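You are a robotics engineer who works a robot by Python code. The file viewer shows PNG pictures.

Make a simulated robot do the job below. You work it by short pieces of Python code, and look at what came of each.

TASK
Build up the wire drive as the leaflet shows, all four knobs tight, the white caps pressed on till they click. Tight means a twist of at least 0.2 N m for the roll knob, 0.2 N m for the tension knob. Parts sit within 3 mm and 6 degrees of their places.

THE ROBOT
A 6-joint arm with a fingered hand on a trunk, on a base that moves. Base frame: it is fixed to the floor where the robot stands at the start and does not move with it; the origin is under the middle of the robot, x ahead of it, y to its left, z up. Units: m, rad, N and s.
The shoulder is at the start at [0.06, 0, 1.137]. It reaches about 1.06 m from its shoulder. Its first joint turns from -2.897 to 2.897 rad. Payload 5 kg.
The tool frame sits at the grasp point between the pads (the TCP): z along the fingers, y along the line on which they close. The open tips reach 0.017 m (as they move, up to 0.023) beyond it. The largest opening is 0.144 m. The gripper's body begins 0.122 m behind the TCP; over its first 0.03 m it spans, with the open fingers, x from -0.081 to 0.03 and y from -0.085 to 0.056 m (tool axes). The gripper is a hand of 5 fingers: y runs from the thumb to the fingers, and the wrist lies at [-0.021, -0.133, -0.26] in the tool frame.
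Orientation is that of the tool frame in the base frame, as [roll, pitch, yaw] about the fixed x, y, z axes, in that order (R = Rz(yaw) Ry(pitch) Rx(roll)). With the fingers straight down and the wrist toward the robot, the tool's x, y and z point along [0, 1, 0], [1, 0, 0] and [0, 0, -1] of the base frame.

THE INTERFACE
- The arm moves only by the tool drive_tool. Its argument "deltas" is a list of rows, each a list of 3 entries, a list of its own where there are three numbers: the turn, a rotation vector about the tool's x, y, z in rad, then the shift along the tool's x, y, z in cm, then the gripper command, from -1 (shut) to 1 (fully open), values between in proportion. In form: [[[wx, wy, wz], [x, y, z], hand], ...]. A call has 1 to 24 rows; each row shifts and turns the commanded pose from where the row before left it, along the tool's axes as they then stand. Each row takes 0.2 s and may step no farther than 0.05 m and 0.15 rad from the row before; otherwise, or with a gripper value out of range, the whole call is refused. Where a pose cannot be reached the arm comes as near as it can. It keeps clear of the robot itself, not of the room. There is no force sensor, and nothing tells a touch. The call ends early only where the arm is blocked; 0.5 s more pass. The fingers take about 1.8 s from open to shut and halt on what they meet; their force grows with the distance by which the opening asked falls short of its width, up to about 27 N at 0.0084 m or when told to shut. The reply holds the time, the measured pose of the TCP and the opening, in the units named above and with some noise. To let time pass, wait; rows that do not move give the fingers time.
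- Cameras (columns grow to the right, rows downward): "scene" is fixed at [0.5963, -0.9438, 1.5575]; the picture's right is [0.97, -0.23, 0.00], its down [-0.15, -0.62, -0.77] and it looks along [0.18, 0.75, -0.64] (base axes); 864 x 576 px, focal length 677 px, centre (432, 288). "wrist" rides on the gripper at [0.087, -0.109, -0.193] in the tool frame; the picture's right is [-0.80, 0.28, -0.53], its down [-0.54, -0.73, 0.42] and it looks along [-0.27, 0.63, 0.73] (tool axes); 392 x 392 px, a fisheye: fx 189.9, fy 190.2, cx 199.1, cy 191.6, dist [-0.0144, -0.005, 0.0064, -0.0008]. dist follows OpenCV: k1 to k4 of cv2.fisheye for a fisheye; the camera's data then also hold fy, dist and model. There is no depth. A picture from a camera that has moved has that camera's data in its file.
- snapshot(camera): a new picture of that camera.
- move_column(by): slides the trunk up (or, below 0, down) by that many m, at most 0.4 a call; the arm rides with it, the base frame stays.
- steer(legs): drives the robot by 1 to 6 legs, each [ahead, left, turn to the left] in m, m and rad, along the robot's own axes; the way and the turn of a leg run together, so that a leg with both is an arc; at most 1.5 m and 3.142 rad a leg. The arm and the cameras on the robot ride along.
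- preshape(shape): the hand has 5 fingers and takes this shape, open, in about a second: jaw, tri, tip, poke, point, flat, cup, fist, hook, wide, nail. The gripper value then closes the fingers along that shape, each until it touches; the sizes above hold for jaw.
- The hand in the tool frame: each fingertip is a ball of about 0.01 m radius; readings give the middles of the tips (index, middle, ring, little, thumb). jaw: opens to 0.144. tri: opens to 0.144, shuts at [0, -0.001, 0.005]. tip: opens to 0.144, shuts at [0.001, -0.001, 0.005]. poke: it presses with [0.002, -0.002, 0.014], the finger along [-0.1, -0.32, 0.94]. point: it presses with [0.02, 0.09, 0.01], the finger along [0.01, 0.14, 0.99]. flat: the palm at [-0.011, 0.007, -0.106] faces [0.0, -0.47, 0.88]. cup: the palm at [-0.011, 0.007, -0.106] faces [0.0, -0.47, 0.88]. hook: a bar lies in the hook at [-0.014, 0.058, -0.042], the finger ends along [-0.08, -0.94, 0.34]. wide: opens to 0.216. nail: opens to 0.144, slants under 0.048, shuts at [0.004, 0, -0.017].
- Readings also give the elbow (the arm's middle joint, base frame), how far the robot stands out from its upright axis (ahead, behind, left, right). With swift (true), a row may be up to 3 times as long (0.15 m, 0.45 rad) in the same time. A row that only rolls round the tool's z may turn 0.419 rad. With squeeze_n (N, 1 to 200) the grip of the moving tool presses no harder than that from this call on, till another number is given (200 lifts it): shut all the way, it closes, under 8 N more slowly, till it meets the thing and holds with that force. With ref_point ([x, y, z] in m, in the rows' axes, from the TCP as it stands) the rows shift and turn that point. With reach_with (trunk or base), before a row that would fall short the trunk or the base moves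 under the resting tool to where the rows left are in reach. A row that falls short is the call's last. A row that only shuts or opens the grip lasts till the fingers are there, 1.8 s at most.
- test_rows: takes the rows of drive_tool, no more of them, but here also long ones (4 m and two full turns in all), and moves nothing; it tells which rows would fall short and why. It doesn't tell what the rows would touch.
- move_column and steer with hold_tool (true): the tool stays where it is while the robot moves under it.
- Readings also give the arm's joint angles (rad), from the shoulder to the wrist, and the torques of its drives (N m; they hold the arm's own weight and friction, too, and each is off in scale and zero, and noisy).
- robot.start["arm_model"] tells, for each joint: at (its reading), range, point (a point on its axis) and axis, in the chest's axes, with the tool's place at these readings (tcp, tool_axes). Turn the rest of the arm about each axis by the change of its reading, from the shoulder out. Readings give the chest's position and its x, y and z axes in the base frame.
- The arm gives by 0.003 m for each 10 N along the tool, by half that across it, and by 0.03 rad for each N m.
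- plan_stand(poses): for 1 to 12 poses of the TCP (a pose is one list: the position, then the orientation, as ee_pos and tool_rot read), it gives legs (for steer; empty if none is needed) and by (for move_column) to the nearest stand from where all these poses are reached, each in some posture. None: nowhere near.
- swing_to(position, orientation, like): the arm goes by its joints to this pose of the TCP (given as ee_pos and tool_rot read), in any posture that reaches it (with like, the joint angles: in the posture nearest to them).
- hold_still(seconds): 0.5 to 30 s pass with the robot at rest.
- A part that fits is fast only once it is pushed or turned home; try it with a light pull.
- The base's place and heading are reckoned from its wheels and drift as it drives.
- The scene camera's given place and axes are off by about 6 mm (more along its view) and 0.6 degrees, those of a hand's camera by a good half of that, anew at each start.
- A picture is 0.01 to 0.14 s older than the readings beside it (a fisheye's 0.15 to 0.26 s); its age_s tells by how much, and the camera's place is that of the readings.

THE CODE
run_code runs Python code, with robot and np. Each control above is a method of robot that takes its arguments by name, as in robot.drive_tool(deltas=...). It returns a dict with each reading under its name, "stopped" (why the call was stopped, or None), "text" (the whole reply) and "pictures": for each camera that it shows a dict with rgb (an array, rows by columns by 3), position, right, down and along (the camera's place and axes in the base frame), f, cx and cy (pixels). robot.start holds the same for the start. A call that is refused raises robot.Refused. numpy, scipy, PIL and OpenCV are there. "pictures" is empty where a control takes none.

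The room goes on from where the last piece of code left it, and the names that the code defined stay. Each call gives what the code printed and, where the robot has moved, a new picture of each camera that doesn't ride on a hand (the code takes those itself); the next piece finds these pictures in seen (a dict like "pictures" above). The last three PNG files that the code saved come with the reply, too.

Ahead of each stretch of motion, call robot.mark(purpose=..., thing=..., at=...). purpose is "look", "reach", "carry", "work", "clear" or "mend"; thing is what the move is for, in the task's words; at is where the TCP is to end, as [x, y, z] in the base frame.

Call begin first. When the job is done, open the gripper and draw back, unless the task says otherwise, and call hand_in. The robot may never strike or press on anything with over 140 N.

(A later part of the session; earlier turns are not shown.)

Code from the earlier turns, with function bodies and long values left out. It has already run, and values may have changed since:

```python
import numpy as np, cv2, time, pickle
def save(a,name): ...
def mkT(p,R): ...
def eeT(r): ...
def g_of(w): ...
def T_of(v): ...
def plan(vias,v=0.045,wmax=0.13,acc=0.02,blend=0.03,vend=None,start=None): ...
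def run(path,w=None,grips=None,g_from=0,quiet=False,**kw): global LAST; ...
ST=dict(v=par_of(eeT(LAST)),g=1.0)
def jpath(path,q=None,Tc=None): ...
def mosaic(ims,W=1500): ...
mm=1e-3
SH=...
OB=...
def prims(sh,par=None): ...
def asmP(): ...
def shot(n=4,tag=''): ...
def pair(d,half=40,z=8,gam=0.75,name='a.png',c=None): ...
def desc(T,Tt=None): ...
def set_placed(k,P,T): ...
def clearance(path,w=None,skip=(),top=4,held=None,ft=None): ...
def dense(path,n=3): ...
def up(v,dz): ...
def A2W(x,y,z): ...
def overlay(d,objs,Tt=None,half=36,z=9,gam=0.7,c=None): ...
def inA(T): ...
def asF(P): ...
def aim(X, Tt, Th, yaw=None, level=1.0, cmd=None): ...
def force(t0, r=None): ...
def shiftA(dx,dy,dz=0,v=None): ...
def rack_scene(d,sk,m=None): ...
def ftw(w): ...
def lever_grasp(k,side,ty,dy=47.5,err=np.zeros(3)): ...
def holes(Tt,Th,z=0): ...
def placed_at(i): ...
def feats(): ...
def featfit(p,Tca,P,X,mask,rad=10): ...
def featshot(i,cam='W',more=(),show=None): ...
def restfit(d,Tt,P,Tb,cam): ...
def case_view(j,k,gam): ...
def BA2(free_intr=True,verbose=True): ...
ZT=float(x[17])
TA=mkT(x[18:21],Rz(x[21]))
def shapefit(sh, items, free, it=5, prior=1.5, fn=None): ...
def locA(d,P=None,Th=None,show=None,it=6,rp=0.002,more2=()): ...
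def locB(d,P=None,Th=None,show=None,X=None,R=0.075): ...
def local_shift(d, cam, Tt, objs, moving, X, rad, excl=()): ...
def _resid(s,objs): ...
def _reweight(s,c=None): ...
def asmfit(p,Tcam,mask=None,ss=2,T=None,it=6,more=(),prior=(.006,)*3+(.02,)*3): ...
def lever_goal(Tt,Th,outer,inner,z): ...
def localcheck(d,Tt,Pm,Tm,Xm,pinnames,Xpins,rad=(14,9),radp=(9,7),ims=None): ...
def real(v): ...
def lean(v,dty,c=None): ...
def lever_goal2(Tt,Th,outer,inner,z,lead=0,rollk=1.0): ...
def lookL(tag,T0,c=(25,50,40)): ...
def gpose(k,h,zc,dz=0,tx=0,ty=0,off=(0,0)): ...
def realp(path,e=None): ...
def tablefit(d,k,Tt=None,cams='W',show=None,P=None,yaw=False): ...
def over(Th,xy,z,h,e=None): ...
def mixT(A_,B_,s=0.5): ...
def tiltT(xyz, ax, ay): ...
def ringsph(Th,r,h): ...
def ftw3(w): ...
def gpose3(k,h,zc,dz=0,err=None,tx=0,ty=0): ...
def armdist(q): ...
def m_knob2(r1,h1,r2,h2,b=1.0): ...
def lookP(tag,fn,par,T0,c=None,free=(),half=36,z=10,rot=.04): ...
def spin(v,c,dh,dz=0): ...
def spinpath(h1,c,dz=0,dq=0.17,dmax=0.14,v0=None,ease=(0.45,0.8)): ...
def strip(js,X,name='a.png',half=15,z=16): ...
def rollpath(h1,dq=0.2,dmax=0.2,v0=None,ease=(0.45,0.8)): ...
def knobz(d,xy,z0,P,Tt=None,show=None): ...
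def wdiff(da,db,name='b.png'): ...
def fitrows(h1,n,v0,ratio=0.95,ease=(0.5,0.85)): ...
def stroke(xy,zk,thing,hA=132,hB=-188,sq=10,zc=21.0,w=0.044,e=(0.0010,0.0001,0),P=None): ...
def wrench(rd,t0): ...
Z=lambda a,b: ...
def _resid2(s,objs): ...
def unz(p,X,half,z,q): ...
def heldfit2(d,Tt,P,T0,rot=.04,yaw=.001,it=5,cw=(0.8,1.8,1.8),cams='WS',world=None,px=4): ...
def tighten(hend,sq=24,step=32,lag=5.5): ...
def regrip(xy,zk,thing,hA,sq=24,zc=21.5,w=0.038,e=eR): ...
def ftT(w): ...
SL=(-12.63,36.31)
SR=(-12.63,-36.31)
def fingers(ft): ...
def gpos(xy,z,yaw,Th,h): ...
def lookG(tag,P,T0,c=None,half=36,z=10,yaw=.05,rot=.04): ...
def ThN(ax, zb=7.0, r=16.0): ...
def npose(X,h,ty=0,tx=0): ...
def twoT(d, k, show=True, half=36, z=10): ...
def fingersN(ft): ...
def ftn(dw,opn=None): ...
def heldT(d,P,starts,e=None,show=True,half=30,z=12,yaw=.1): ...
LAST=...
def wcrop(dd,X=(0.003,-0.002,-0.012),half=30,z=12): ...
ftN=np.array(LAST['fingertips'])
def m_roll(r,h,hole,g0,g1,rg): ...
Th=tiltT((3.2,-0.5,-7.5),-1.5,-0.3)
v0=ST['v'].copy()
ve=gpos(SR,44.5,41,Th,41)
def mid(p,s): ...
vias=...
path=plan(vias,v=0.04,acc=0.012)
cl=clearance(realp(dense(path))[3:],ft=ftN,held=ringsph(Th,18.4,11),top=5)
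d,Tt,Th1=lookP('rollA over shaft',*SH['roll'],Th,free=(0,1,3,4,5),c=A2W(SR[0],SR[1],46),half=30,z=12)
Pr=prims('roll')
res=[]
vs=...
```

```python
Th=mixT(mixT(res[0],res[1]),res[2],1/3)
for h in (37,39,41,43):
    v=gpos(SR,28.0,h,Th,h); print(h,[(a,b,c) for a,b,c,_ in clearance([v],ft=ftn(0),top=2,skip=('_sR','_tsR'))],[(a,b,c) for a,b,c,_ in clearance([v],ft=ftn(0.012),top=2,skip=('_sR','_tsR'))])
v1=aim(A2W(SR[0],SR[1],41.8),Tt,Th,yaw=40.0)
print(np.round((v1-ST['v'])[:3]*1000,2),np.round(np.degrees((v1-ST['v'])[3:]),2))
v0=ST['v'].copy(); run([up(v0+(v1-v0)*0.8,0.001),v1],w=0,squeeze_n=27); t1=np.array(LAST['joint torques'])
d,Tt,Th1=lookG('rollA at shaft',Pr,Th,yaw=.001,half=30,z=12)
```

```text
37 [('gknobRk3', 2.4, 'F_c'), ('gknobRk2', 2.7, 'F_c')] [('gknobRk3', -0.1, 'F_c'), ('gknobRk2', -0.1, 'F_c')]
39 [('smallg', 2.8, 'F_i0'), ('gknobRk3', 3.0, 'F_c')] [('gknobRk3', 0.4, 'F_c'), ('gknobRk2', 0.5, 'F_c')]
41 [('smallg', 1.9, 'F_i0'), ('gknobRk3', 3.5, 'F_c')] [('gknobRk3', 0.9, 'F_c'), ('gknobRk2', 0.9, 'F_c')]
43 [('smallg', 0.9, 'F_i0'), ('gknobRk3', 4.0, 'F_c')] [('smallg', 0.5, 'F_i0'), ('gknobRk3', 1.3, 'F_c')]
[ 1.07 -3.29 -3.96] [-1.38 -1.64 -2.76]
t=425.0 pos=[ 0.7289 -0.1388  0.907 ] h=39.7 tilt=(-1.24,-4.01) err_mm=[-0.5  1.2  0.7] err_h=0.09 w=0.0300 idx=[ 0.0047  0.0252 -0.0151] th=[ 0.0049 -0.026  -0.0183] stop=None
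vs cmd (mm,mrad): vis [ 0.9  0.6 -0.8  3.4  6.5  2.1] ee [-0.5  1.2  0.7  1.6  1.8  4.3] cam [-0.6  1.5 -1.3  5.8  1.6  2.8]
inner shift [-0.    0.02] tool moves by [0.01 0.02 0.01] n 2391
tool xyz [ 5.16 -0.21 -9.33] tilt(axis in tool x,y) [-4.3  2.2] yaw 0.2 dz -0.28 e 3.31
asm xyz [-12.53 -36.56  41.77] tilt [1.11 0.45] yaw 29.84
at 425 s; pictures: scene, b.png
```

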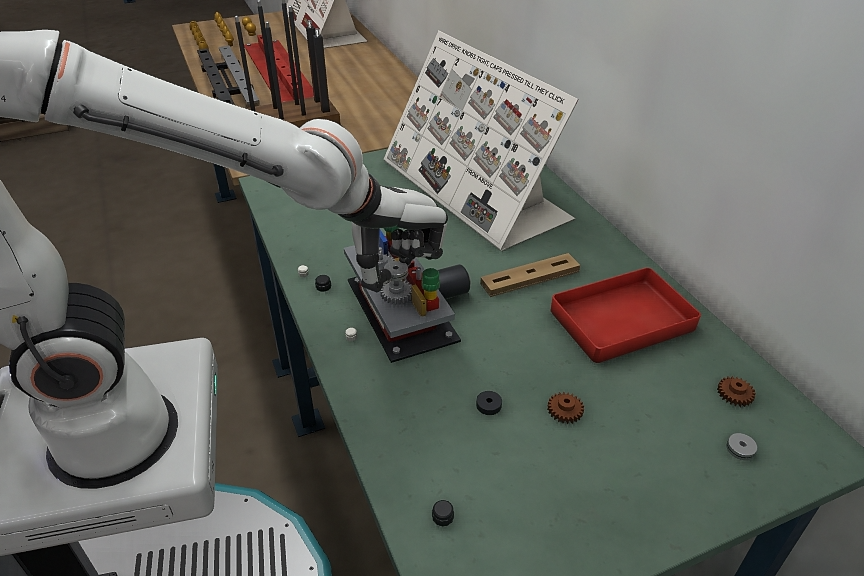

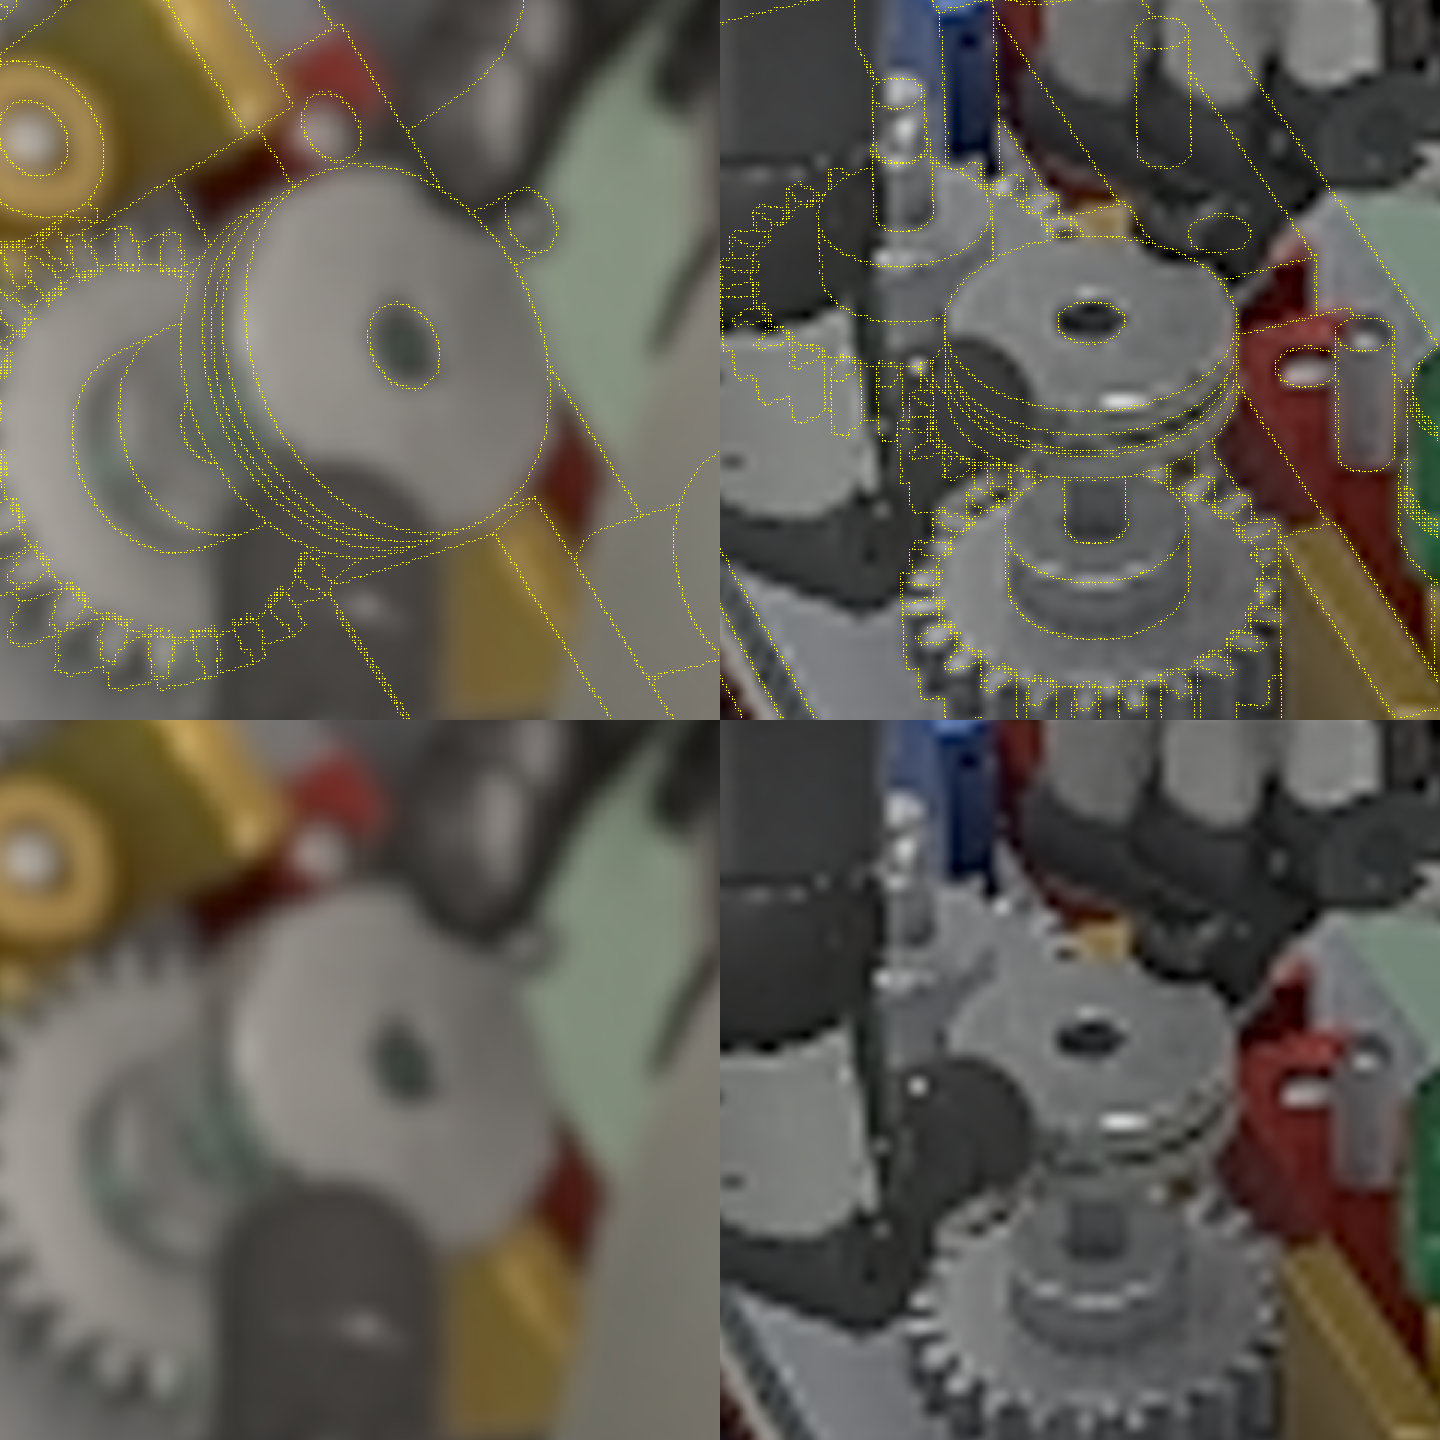

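```python
Th=mixT(Th,Th1,0.5)
v1=shiftA(-0.1,0.2,-2.5); v2=up(v1,-0.0042)
run([v1,v2],w=0,squeeze_n=27); F=force(t1); print(F)
d,Tt,Th1=lookG('rollA on thread',Pr,Th,yaw=.001,half=30,z=12)
B=np.linalg.inv(TA)@Tt@mixT(Th,Th1); dx,dy=np.array(SR)-B[:2,3]*1000; print(dx,dy)
if F[2]<2.5 and B[2,3]<0.037 and np.hypot(dx,dy)<0.9:
    Th=mixT(Th,Th1); v1=shiftA(dx,dy,32.0-B[2,3]*1000); run([v1,up(v1,-0.002),up(v1,-0.004)],w=0,squeeze_n=27); print(force(t1))
    d,Tt,Th1=lookG('rollA past shoulder',Pr,Th,yaw=.001,half=30,z=12)
```

```text
t=425.8 pos=[ 0.7308 -0.1386  0.8997] h=39.7 tilt=(-1.24,-3.95) err_mm=[1.5 1.2 0.1] err_h=0.09 w=0.0300 idx=[ 0.0047  0.0252 -0.0151] th=[ 0.0049 -0.026  -0.0183] stop=None
[-0.6  0.2  0.7]
vs cmd (mm,mrad): vis [1.6 0.3 0.1 3.5 3.6 1.9] ee [1.5 1.2 0.1 1.6 1.8 5.3] cam [-0.1  0.5  1.4  4.9  3.2  5.1]
inner shift [-0.02  0.05] tool moves by [0.03 0.04 0.02] n 2388
tool xyz [ 6.26 -1.02 -9.63] tilt(axis in tool x,y) [-7.4  4.3] yaw 0.4 dz 0.57 e 3.27
asm xyz [-13.26 -36.15  36.19] tilt [ 4.34 -1.26] yaw 29.93
-0.04323815913562079 0.09290551633550592
t=426.9 pos=[ 0.7311 -0.1394  0.8919] h=39.7 tilt=(-1.24,-3.95) err_mm=[1.9 0.3 0.4] err_h=0.09 w=0.0294 idx=[ 0.0047  0.0252 -0.0151] th=[ 0.0049 -0.026  -0.0183] stop=None
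[-0.8  0.8  1.2]
vs cmd (mm,mrad): vis [ 1.7  0.3 -0.3  4.   3.1  1.8] ee [1.9 0.3 0.4 1.6 1.8 5.3] cam [ 0.4  1.6  0.3  3.  -0.4  5. ]
inner shift [-0.05  0.04] tool moves by [0.05 0.02 0.03] n 2325
tool xyz [ 5.73 -0.54 -9.4 ] tilt(axis in tool x,y) [-6.1  3.6] yaw 0.3 dz -0.04 e 3.23
asm xyz [-12.43 -36.34  27.48] tilt [ 3.11 -0.45] yaw 29.93
at 427 s; pictures: scene, b.png
```

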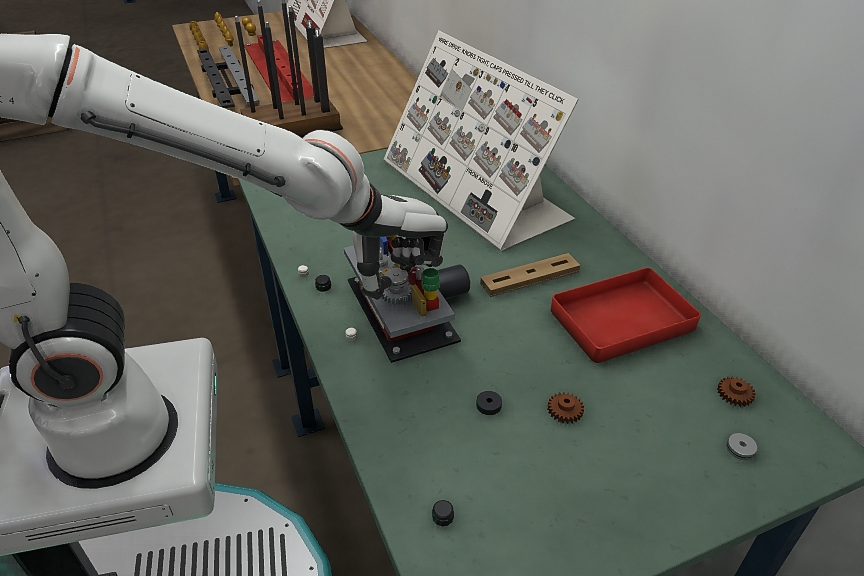

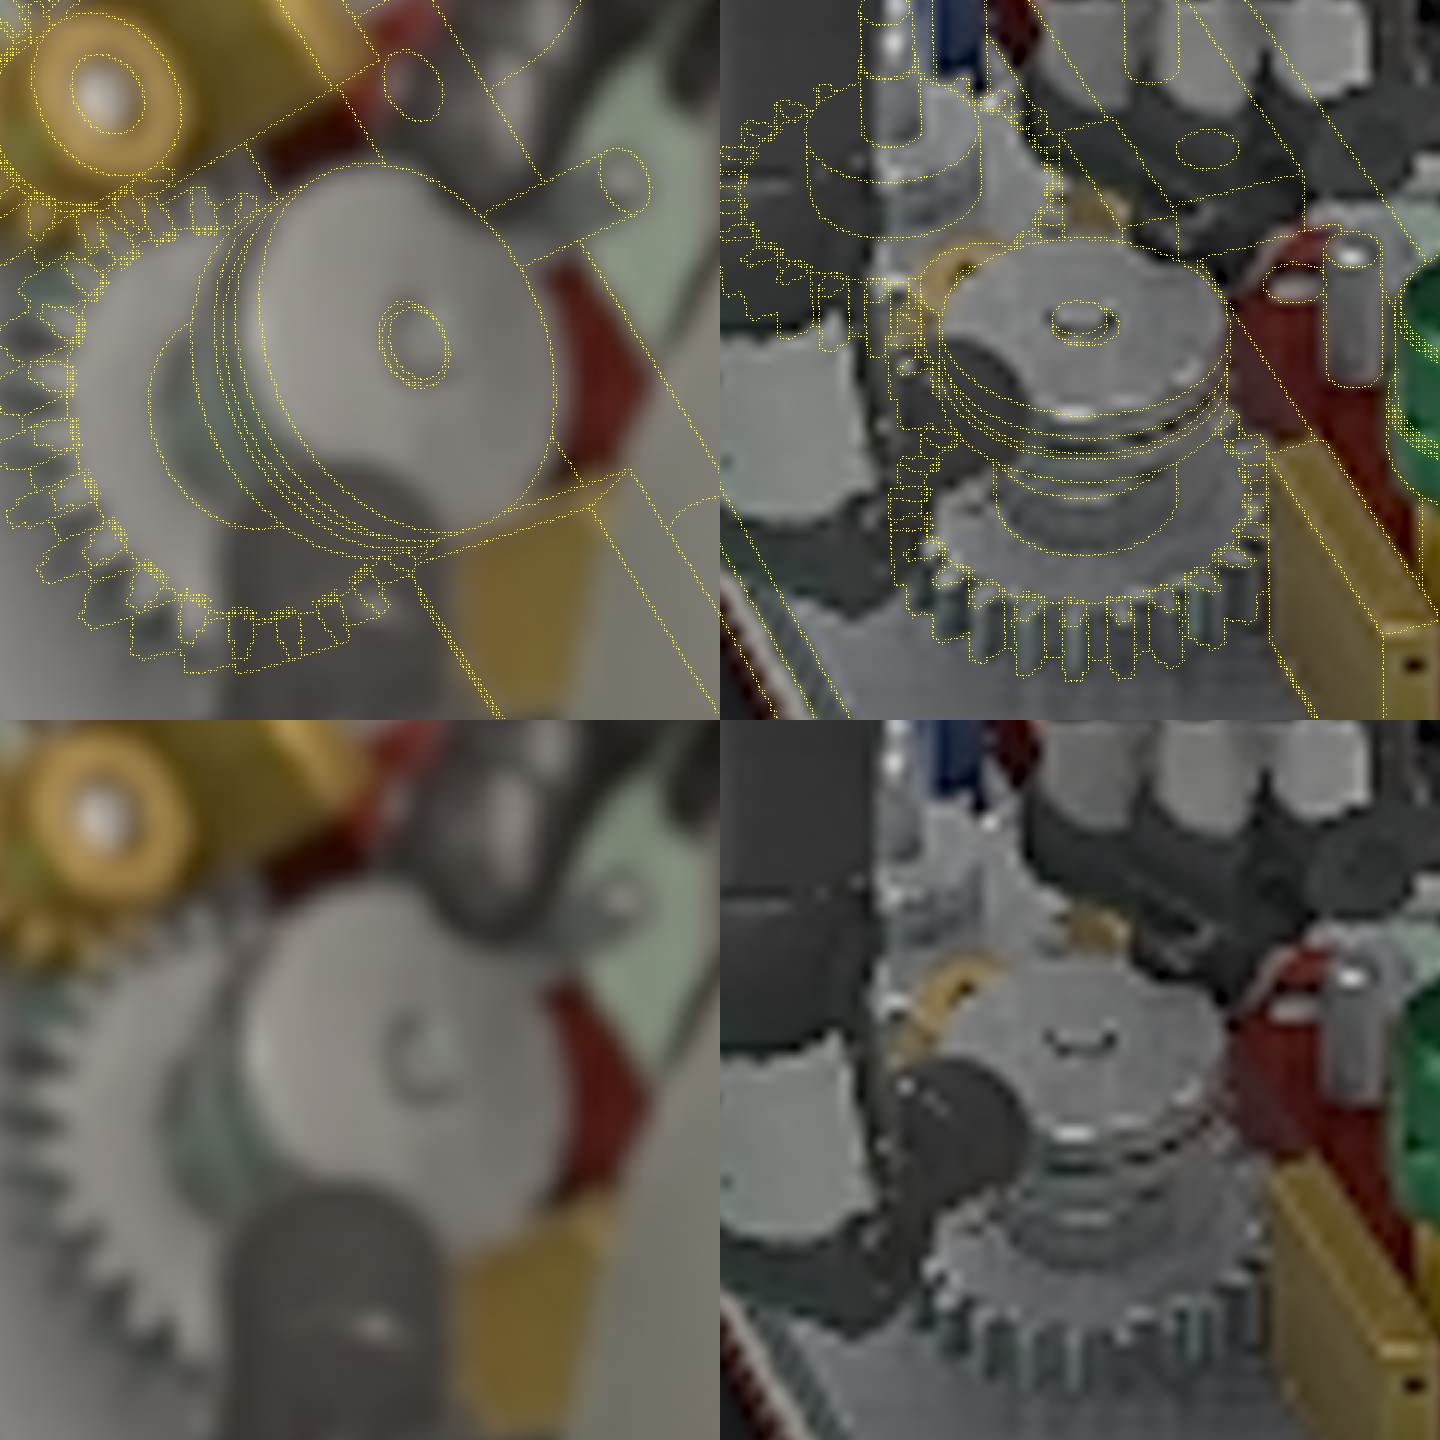

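```python
robot.mark(purpose='clear',thing='grey roll',at=up(ST['v'],0.04)[:3].tolist())
run([ST['v'].copy(),up(ST['v'],0.0015)],w=0.041,squeeze_n=27)
def seatcheck(tag,P,xy,zs,half=30,z=12):
    d=shot(4,tag); Tt=locB(d); res=[]
    for z0 in zs:
        T0=np.linalg.inv(Tt)@TA@mkT([xy[0]*mm,xy[1]*mm,z0*mm],np.eye(3))
        Tg,dz_,e,vs=heldfit2(d,Tt,P,T0,rot=.02); print(inA(Tt@Tg),round(dz_,2),round(e,2)); res.append((e,Tg))
    Tg=min(res,key=lambda a:a[0])[1]
    c=A2W(xy[0],xy[1],zs[0]+6); o=overlay(d,[(P,Tt@Tg),(asmP(),TA)],Tt,half=half,z=z,c=c); a,b,_,_=pair(d,half=half,z=z,c=c,name=None); save(np.vstack([np.hstack(o),np.hstack([a,b])]),'b.png'); return d
d=seatcheck('rollA released',Pr,SR,(19.5,25))
```

```text
t=428.8 pos=[ 0.7317 -0.1384  0.8929] h=39.7 tilt=(-1.24,-3.95) err_mm=[ 2.5  1.3 -0.1] err_h=0.09 w=0.0400 idx=[ 0.0029  0.0297 -0.0158] th=[ 0.0021 -0.0322 -0.0186] stop=None
vs cmd (mm,mrad): vis [ 2.2  0.2 -0.9  4.1  2.4  1.8] ee [ 2.5  1.3 -0.1  1.6  1.8  5.3] cam [0.1 0.  0.3 5.5 2.  2.3]
inner shift [-0.01  0.08] tool moves by [0.04 0.07 0.03] n 3236
asm xyz [-12.42 -36.12  20.73] tilt [-0.46  0.19] yaw 0.00 0.23 3.31
asm xyz [-12.48 -36.25  20.91] tilt [0.19 1.31] yaw 0.00 0.2 3.27
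at 429 s; pictures: scene, b.png
```

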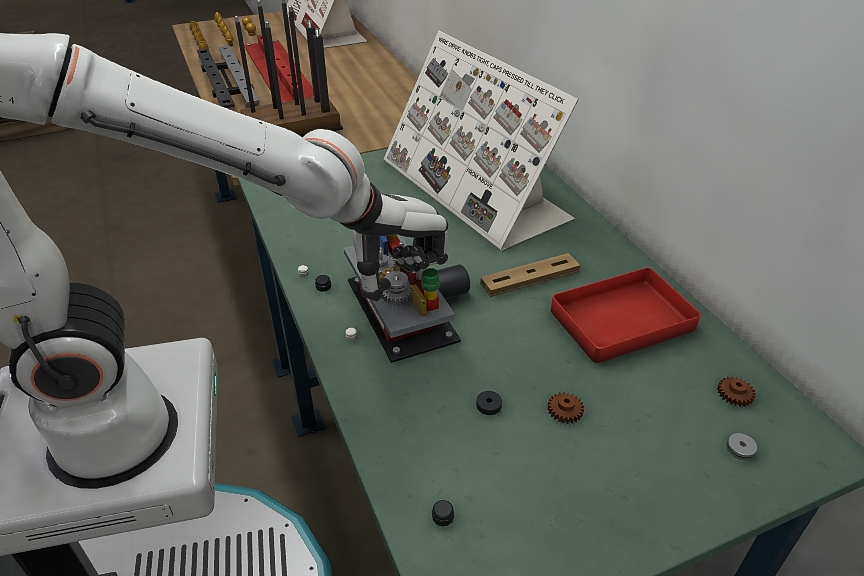

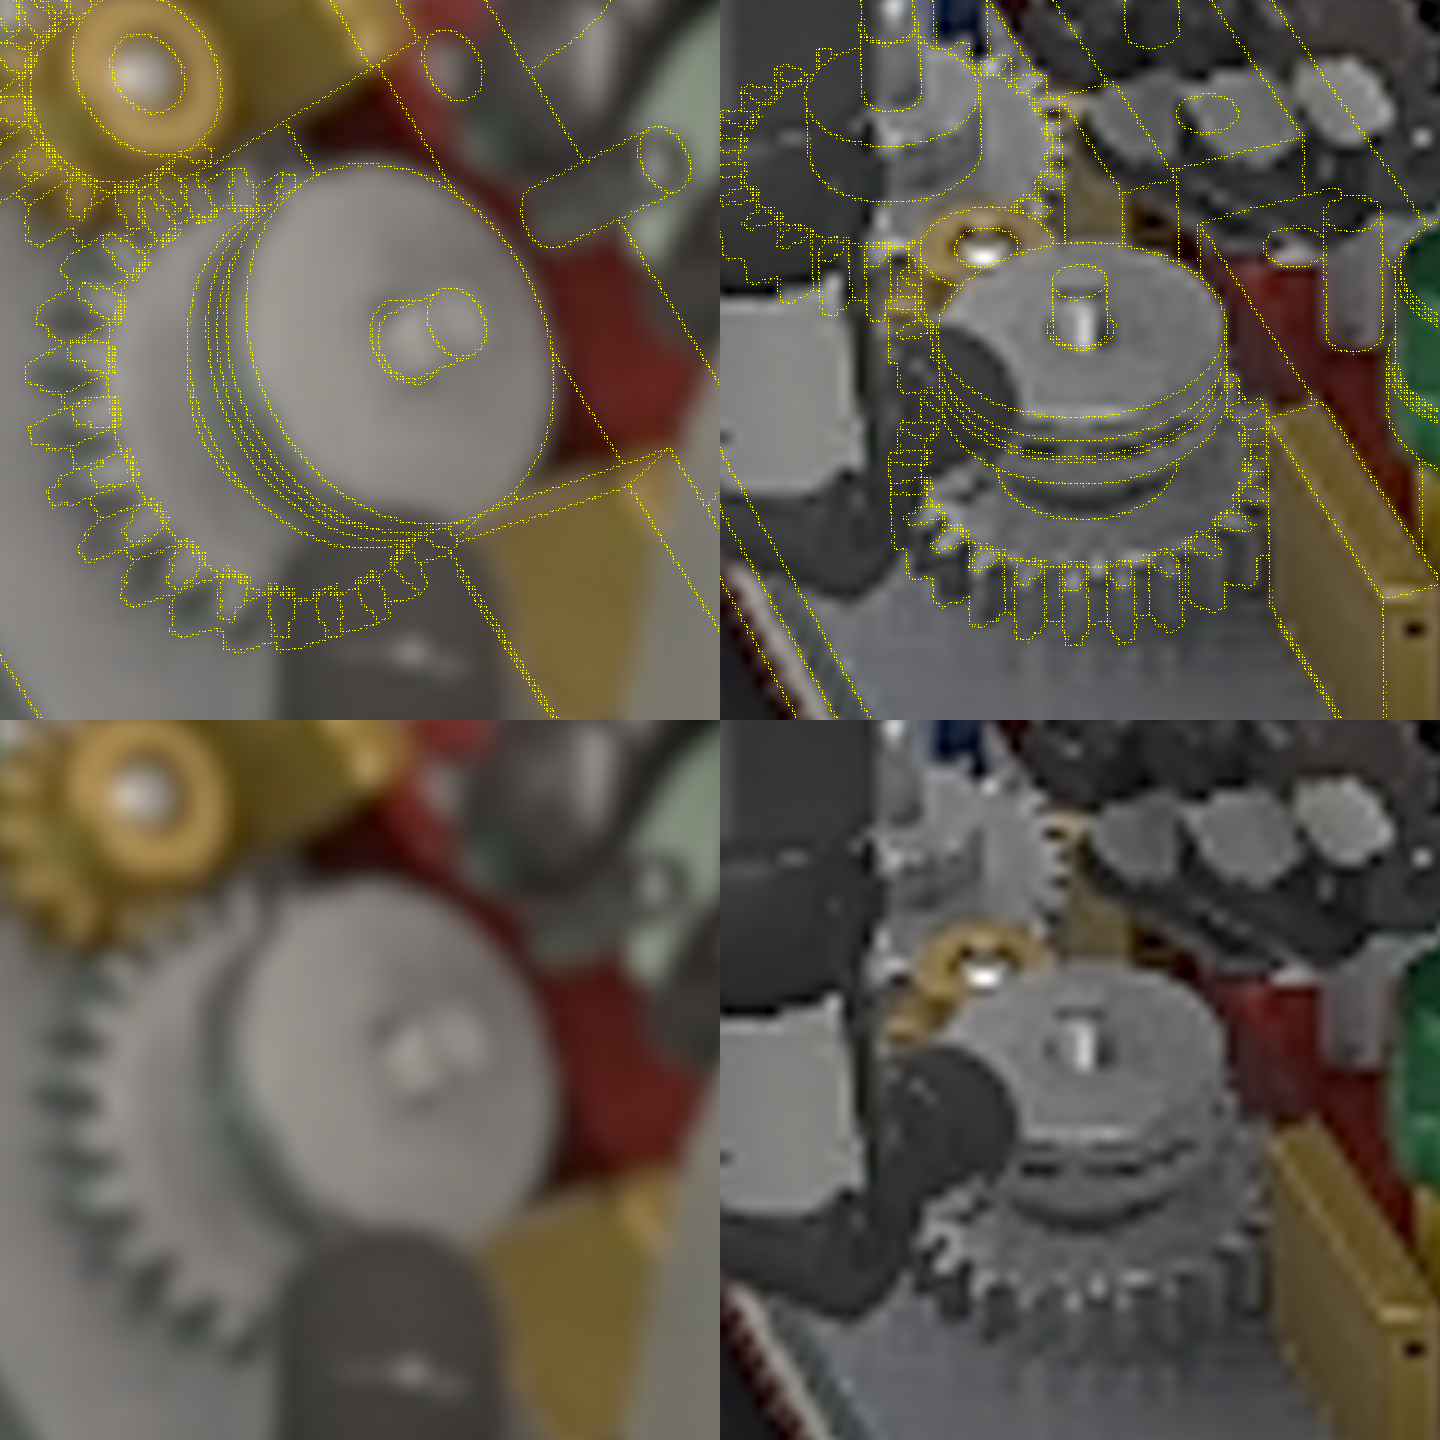

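```python
SH['roll']=(m_roll,[18.5,12.0,4.3,4.6,8.0,17.4]); Pr=prims('roll')
set_placed('rollR',Pr,mkT([SR[0]*mm,SR[1]*mm,0.0196],np.eye(3)))
v0=ST['v'].copy(); o_=OB['rollB']
vh=npose([o_[1],o_[2],ZT+0.030],-14,0)
def mid(p,s): 
    o=v0+(vh-v0)*s; o[:3]=p; return o
vias=[mid(v0[:3]+[-0.002,0,0.035],0.02),mid(v0[:3]+[0.025,-0.045,0.07],0.2),mid([0.92,-0.34,0.935],0.6),mid([1.105,-0.466,0.868],1),vh]
path=plan(vias,v=0.048)
cl=clearance(realp(dense(path),(0.002,0.0005,0)),ft=ftn(0.012),top=3,skip=('_sR','_tsR')); cl2=clearance(realp(dense(path))[12:],ft=ftn(0.02),top=3); J=jpath(path); print(len(path),J[:,7].min(),np.round(np.abs(np.diff(J[:,:7],axis=0)).max(0),2),cl,cl2)
if min(c[1] for c in cl2)>5 and min(c[1] for c in cl)>-0.5 and J[:,7].min()>0:
    robot.mark(purpose='reach',thing='second grey roll',at=vh[:3].tolist())
    run(path,grips=[g_of(0.041)]*3+[g_of(0.047)]*(len(path)-3),squeeze_n=27); print(np.round(np.array(LAST['fingertips'])[[0,4]]*1000,1))
    d=shot(5,'over rollB'); Te,Tb,B=twoT(d,'rollB',half=40,z=9)
```

```text
15 1.0 [0.07 0.16 0.   0.21 0.11 0.07 0.12] [('gknobRk3', 1.1, 'F_c', 0), ('gknobRk2', 1.3, 'F_c', 0), ('rollRru', 2.7, 'F_t0', 0)] [('rollB', 16.9, 'F_tn', 33), ('table', 27.1, 'F_in', 33), ('gknobRk3', 49.1, 'F_i0', 0)]
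t=432.8 pos=[ 1.1379 -0.4835  0.8261] h=-13.9 tilt=(0.09,0.06) err_mm=[3.3 1.  1.1] err_h=0.15 w=0.0439 idx=[ 0.0026  0.033  -0.016 ] th=[ 0.0022 -0.0346 -0.0175] stop=None
[[  2.6  33.  -16. ]
 [  2.2 -34.6 -17.5]]
rollB W [ 1.1345 -0.481 ] moved [ 1.3 -0.2] e 2.0
rollB S [ 1.1308 -0.4825] moved [-2.4 -1.8] e 3.1
X [ 1.1353 -0.4821 -0.0021] miss 3.2 tool xyz [ 0.73 -2.84 23.69] tilt(axis in tool x,y) [0. 0.] yaw 14.0
at 433 s; pictures: scene, a.png
```

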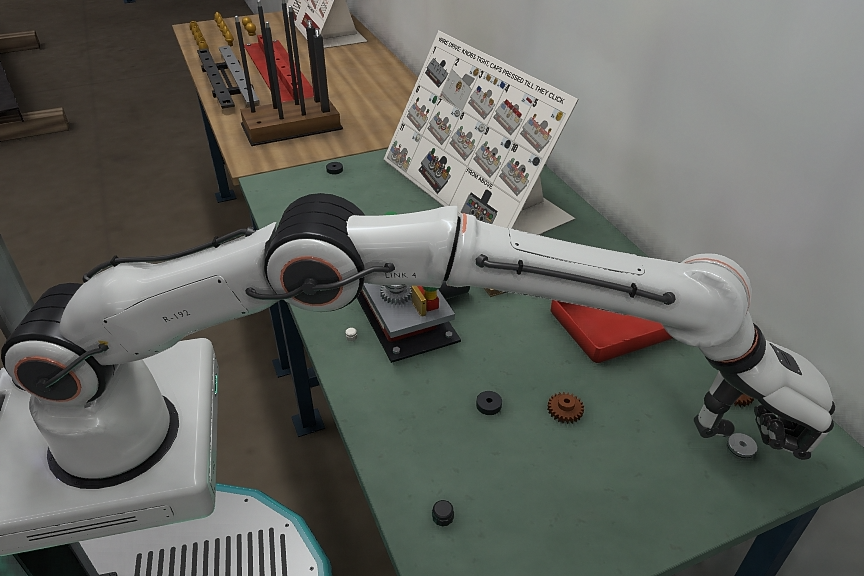

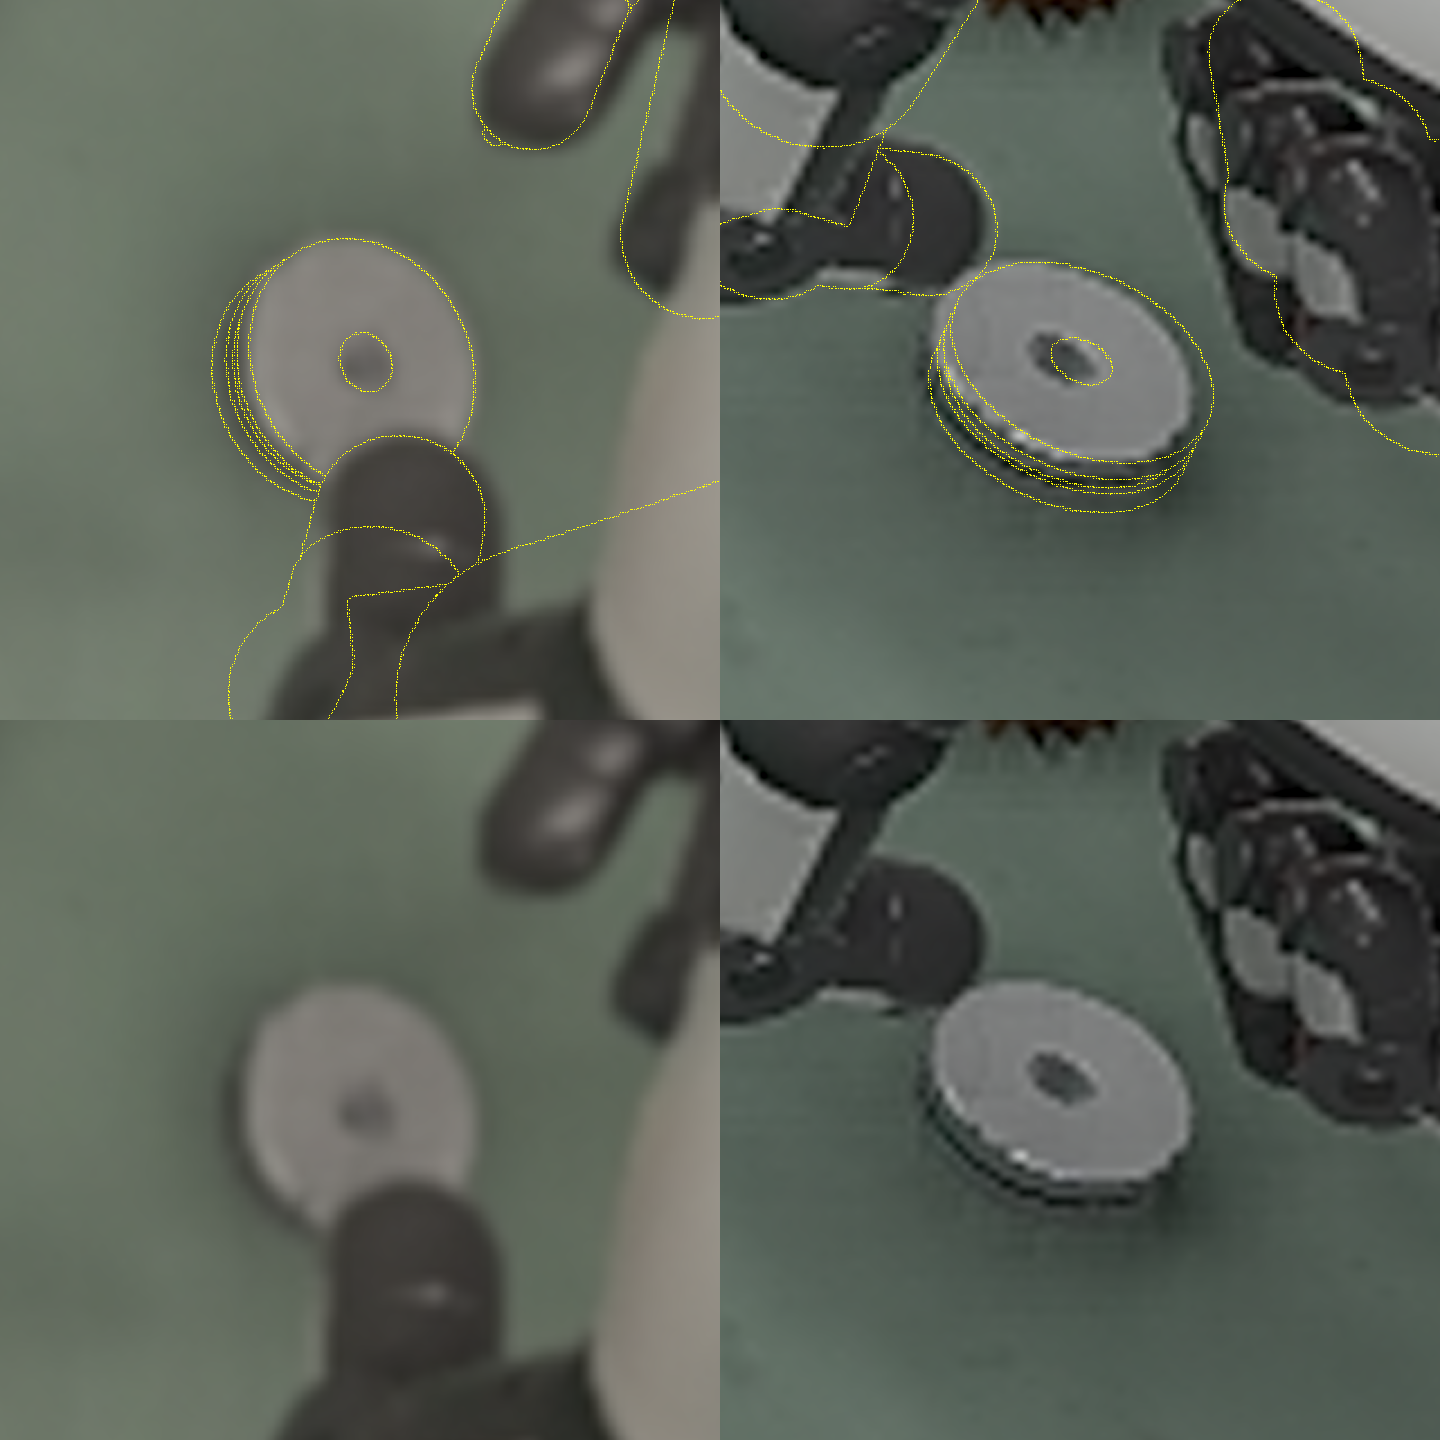

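```python
v0=ST['v'].copy(); R=T_of(v0)[:3,:3]; vg=v0.copy(); vg[:3]+=R@np.array([-2.3,-2.0,30.0])*mm
print(jpath([vg])[0]); f0=np.array(LAST['fingertips']); t0=np.array(LAST['joint torques'])
run([v0+(vg-v0)*s for s in (0.4,0.8,0.96,1)],w=0.047,squeeze_n=27); t1=np.array(LAST['joint torques']); print(force(t0))
OB['rollB'][1:3]=[1.133,-0.482]
d=shot(5,'around rollB'); Te,Tb,B=twoT(d,'rollB',half=40,z=9); print(np.round(np.array(LAST['fingertips'])[[0,4]]*1000,1))
```

```text
[ 0.2854  1.0144  0.      0.8356 -0.1438  0.7505 -0.2735  1.    ]
t=434.0 pos=[ 1.1348 -0.4853  0.7941] h=-13.9 tilt=(0.09,0.06) err_mm=[ 2.7  1.  -0.9] err_h=0.15 w=0.0442 idx=[ 0.0026  0.033  -0.016 ] th=[ 0.0022 -0.0346 -0.0175] stop=None
[-0.4  0.2  1.2]
rollB W [ 1.1328 -0.4804] moved [-0.2  1.6] e 2.5
rollB S [ 1.131  -0.4824] moved [-2.  -0.4] e 4.2
X [ 1.1337 -0.4815 -0.0019] miss 1.4 tool xyz [ 3.43 -1.96 -8.54] tilt(axis in tool x,y) [0. 0.] yaw 14.0
[[  2.6  33.  -16. ]
 [  2.2 -34.6 -17.5]]
at 434 s; pictures: scene, a.png
```

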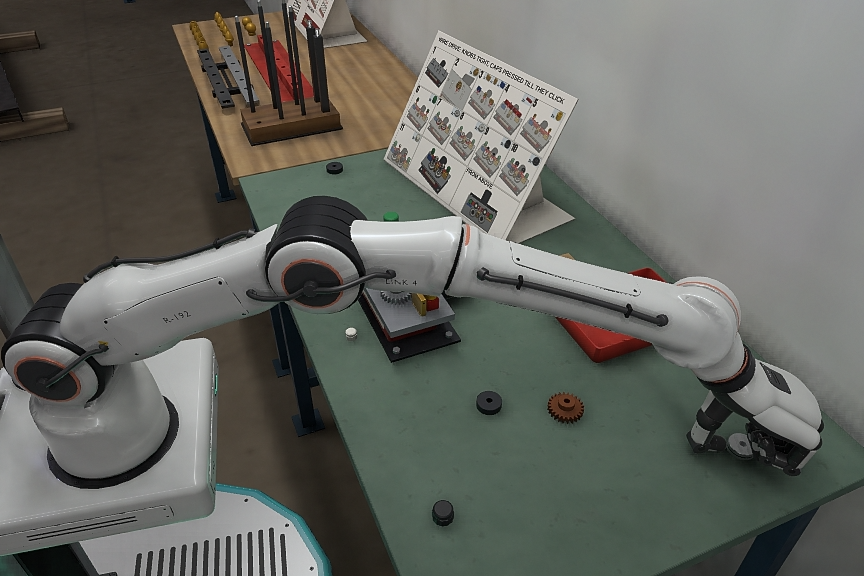

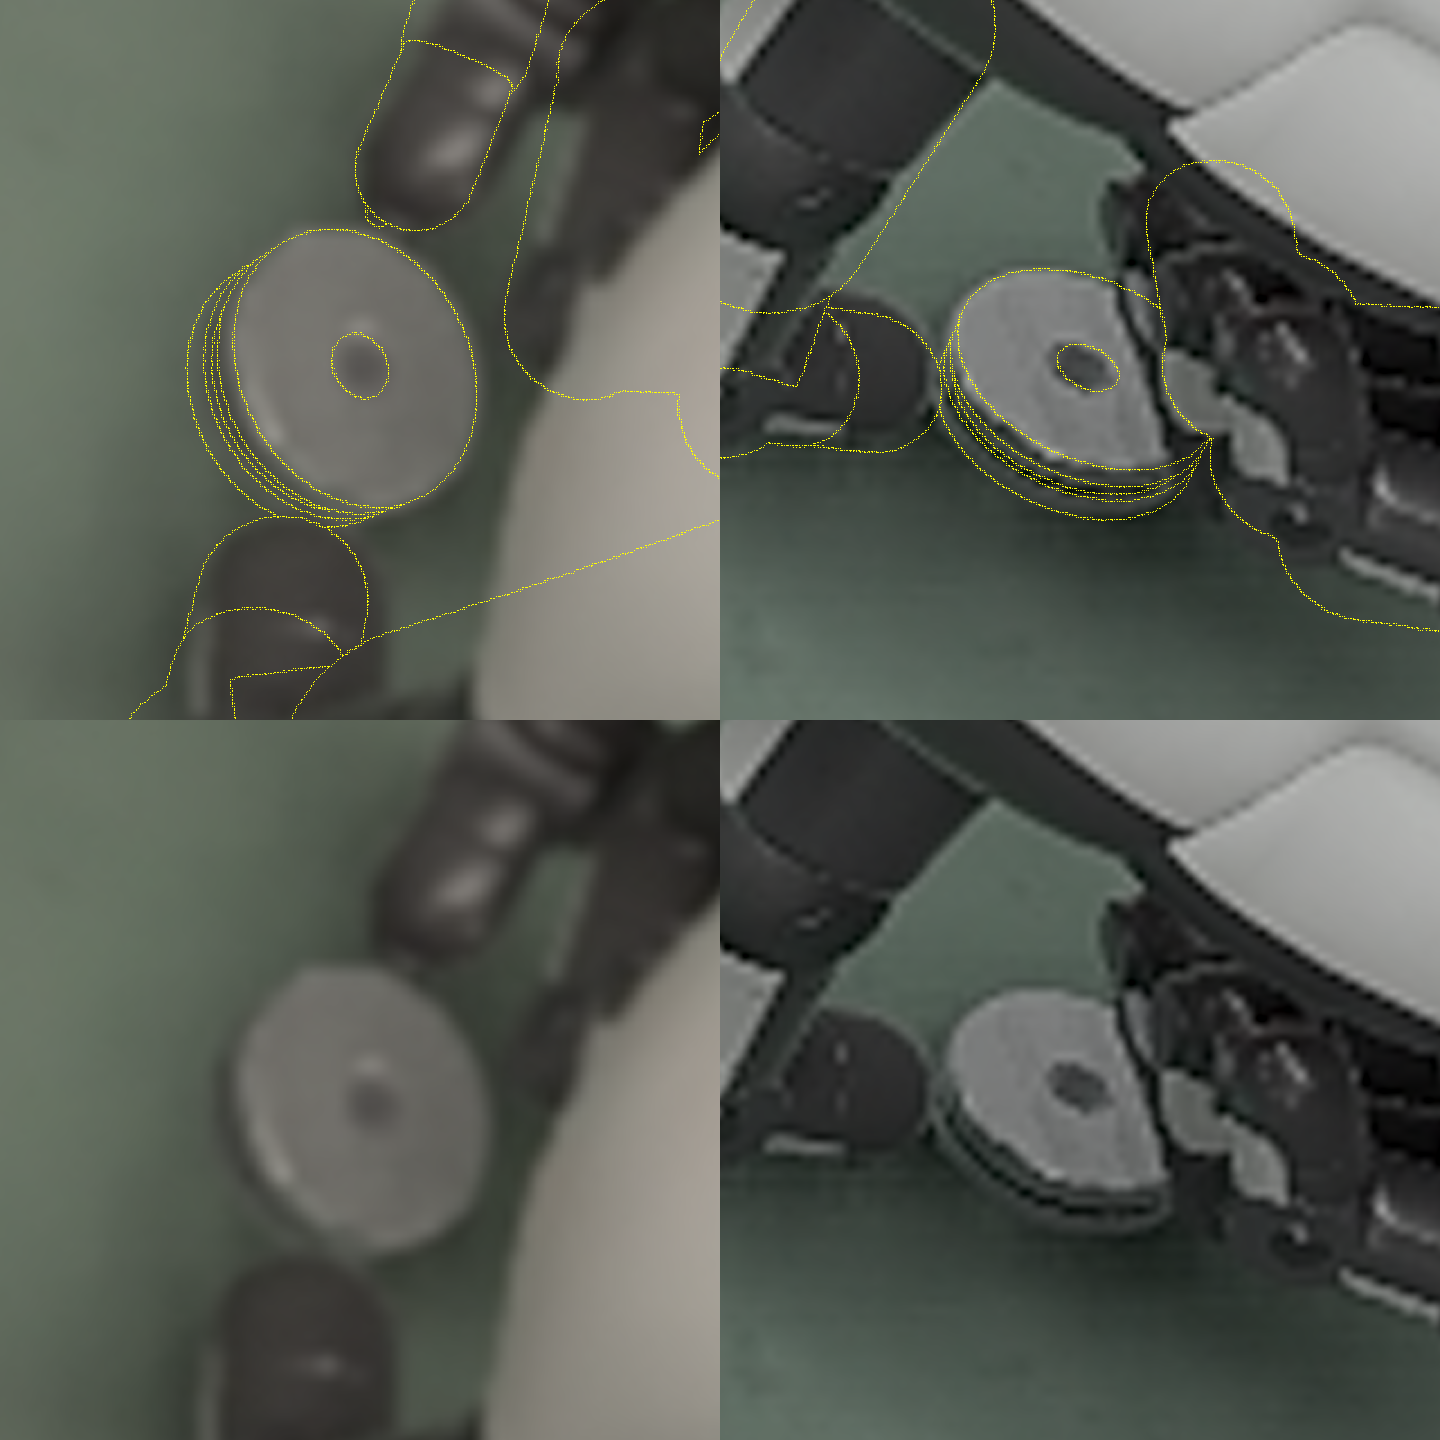

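```python
vg=ST['v'].copy(); vg[:3]+=T_of(vg)[:3,:3]@np.array([0,-0.6,0.6])*mm
run([vg],w=0,squeeze_n=27); print(force(t1),np.round(np.array(LAST['fingertips'])[[0,4]]*1000,1).ravel())
for i in range(3):
    w0=LAST['width']; LAST=robot.hold_still(seconds=0.6); print(LAST['width'],force(t1),np.round(np.array(LAST['fingertips'])[[0,4]]*1000,1).ravel())
    if LAST['width']<0.032 and abs(w0-LAST['width'])<0.0012: break
dg=shot(3,'rollB gripped')
robot.mark(purpose='carry',thing='second grey roll',at=A2W(SL[0],SL[1],20).tolist())
run([up(ST['v'],0.003),up(ST['v'],0.010)],w=0,squeeze_n=27); print(np.round(np.array(LAST['fingertips'])[[0,4]]*1000,1).ravel())
d=shot(5,'rollB lifted'); Te=mkT(eeT(d['rd'])[:3,3],T_of(d['cmd'])[:3,:3])
a,b,_,_=pair(d,half=36,z=10,c=(Te@np.array([0.003,-0.002,-0.012,1]))[:3],name=None)
save(np.vstack([np.hstack([wcrop(dg),wcrop(d)]),np.hstack([a,b])]),'a.png')
```

```text
t=435.3 pos=[ 1.1331 -0.4845  0.7939] h=-13.9 tilt=(0.21,0.06) err_mm=[ 1.6  1.6 -0.5] err_h=0.15 w=0.0327 idx=[ 0.0034  0.0243 -0.0178] th=[ 0.0014 -0.027  -0.0191] stop=None
[ 0.3  0.1 -0.9] [  3.4  24.3 -17.8   1.4 -27.  -19.1]
0.0306 [ 0.1 -0.   0.3] [  2.4  24.1 -16.9   1.7 -25.5 -18.2]
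0.0306 [-0.1  0.   0.6] [  2.4  24.1 -16.9   1.7 -25.5 -18.2]
t=437.1 pos=[ 1.1337 -0.4844  0.804 ] h=-13.9 tilt=(0.09,0.00) err_mm=[ 2.2  1.7 -0.4] err_h=0.15 w=0.0304 idx=[ 0.0024  0.0241 -0.0169] th=[ 0.0017 -0.0255 -0.0182] stop=None
[  2.4  24.1 -16.9   1.7 -25.5 -18.2]
at 437 s; pictures: scene, a.png
```

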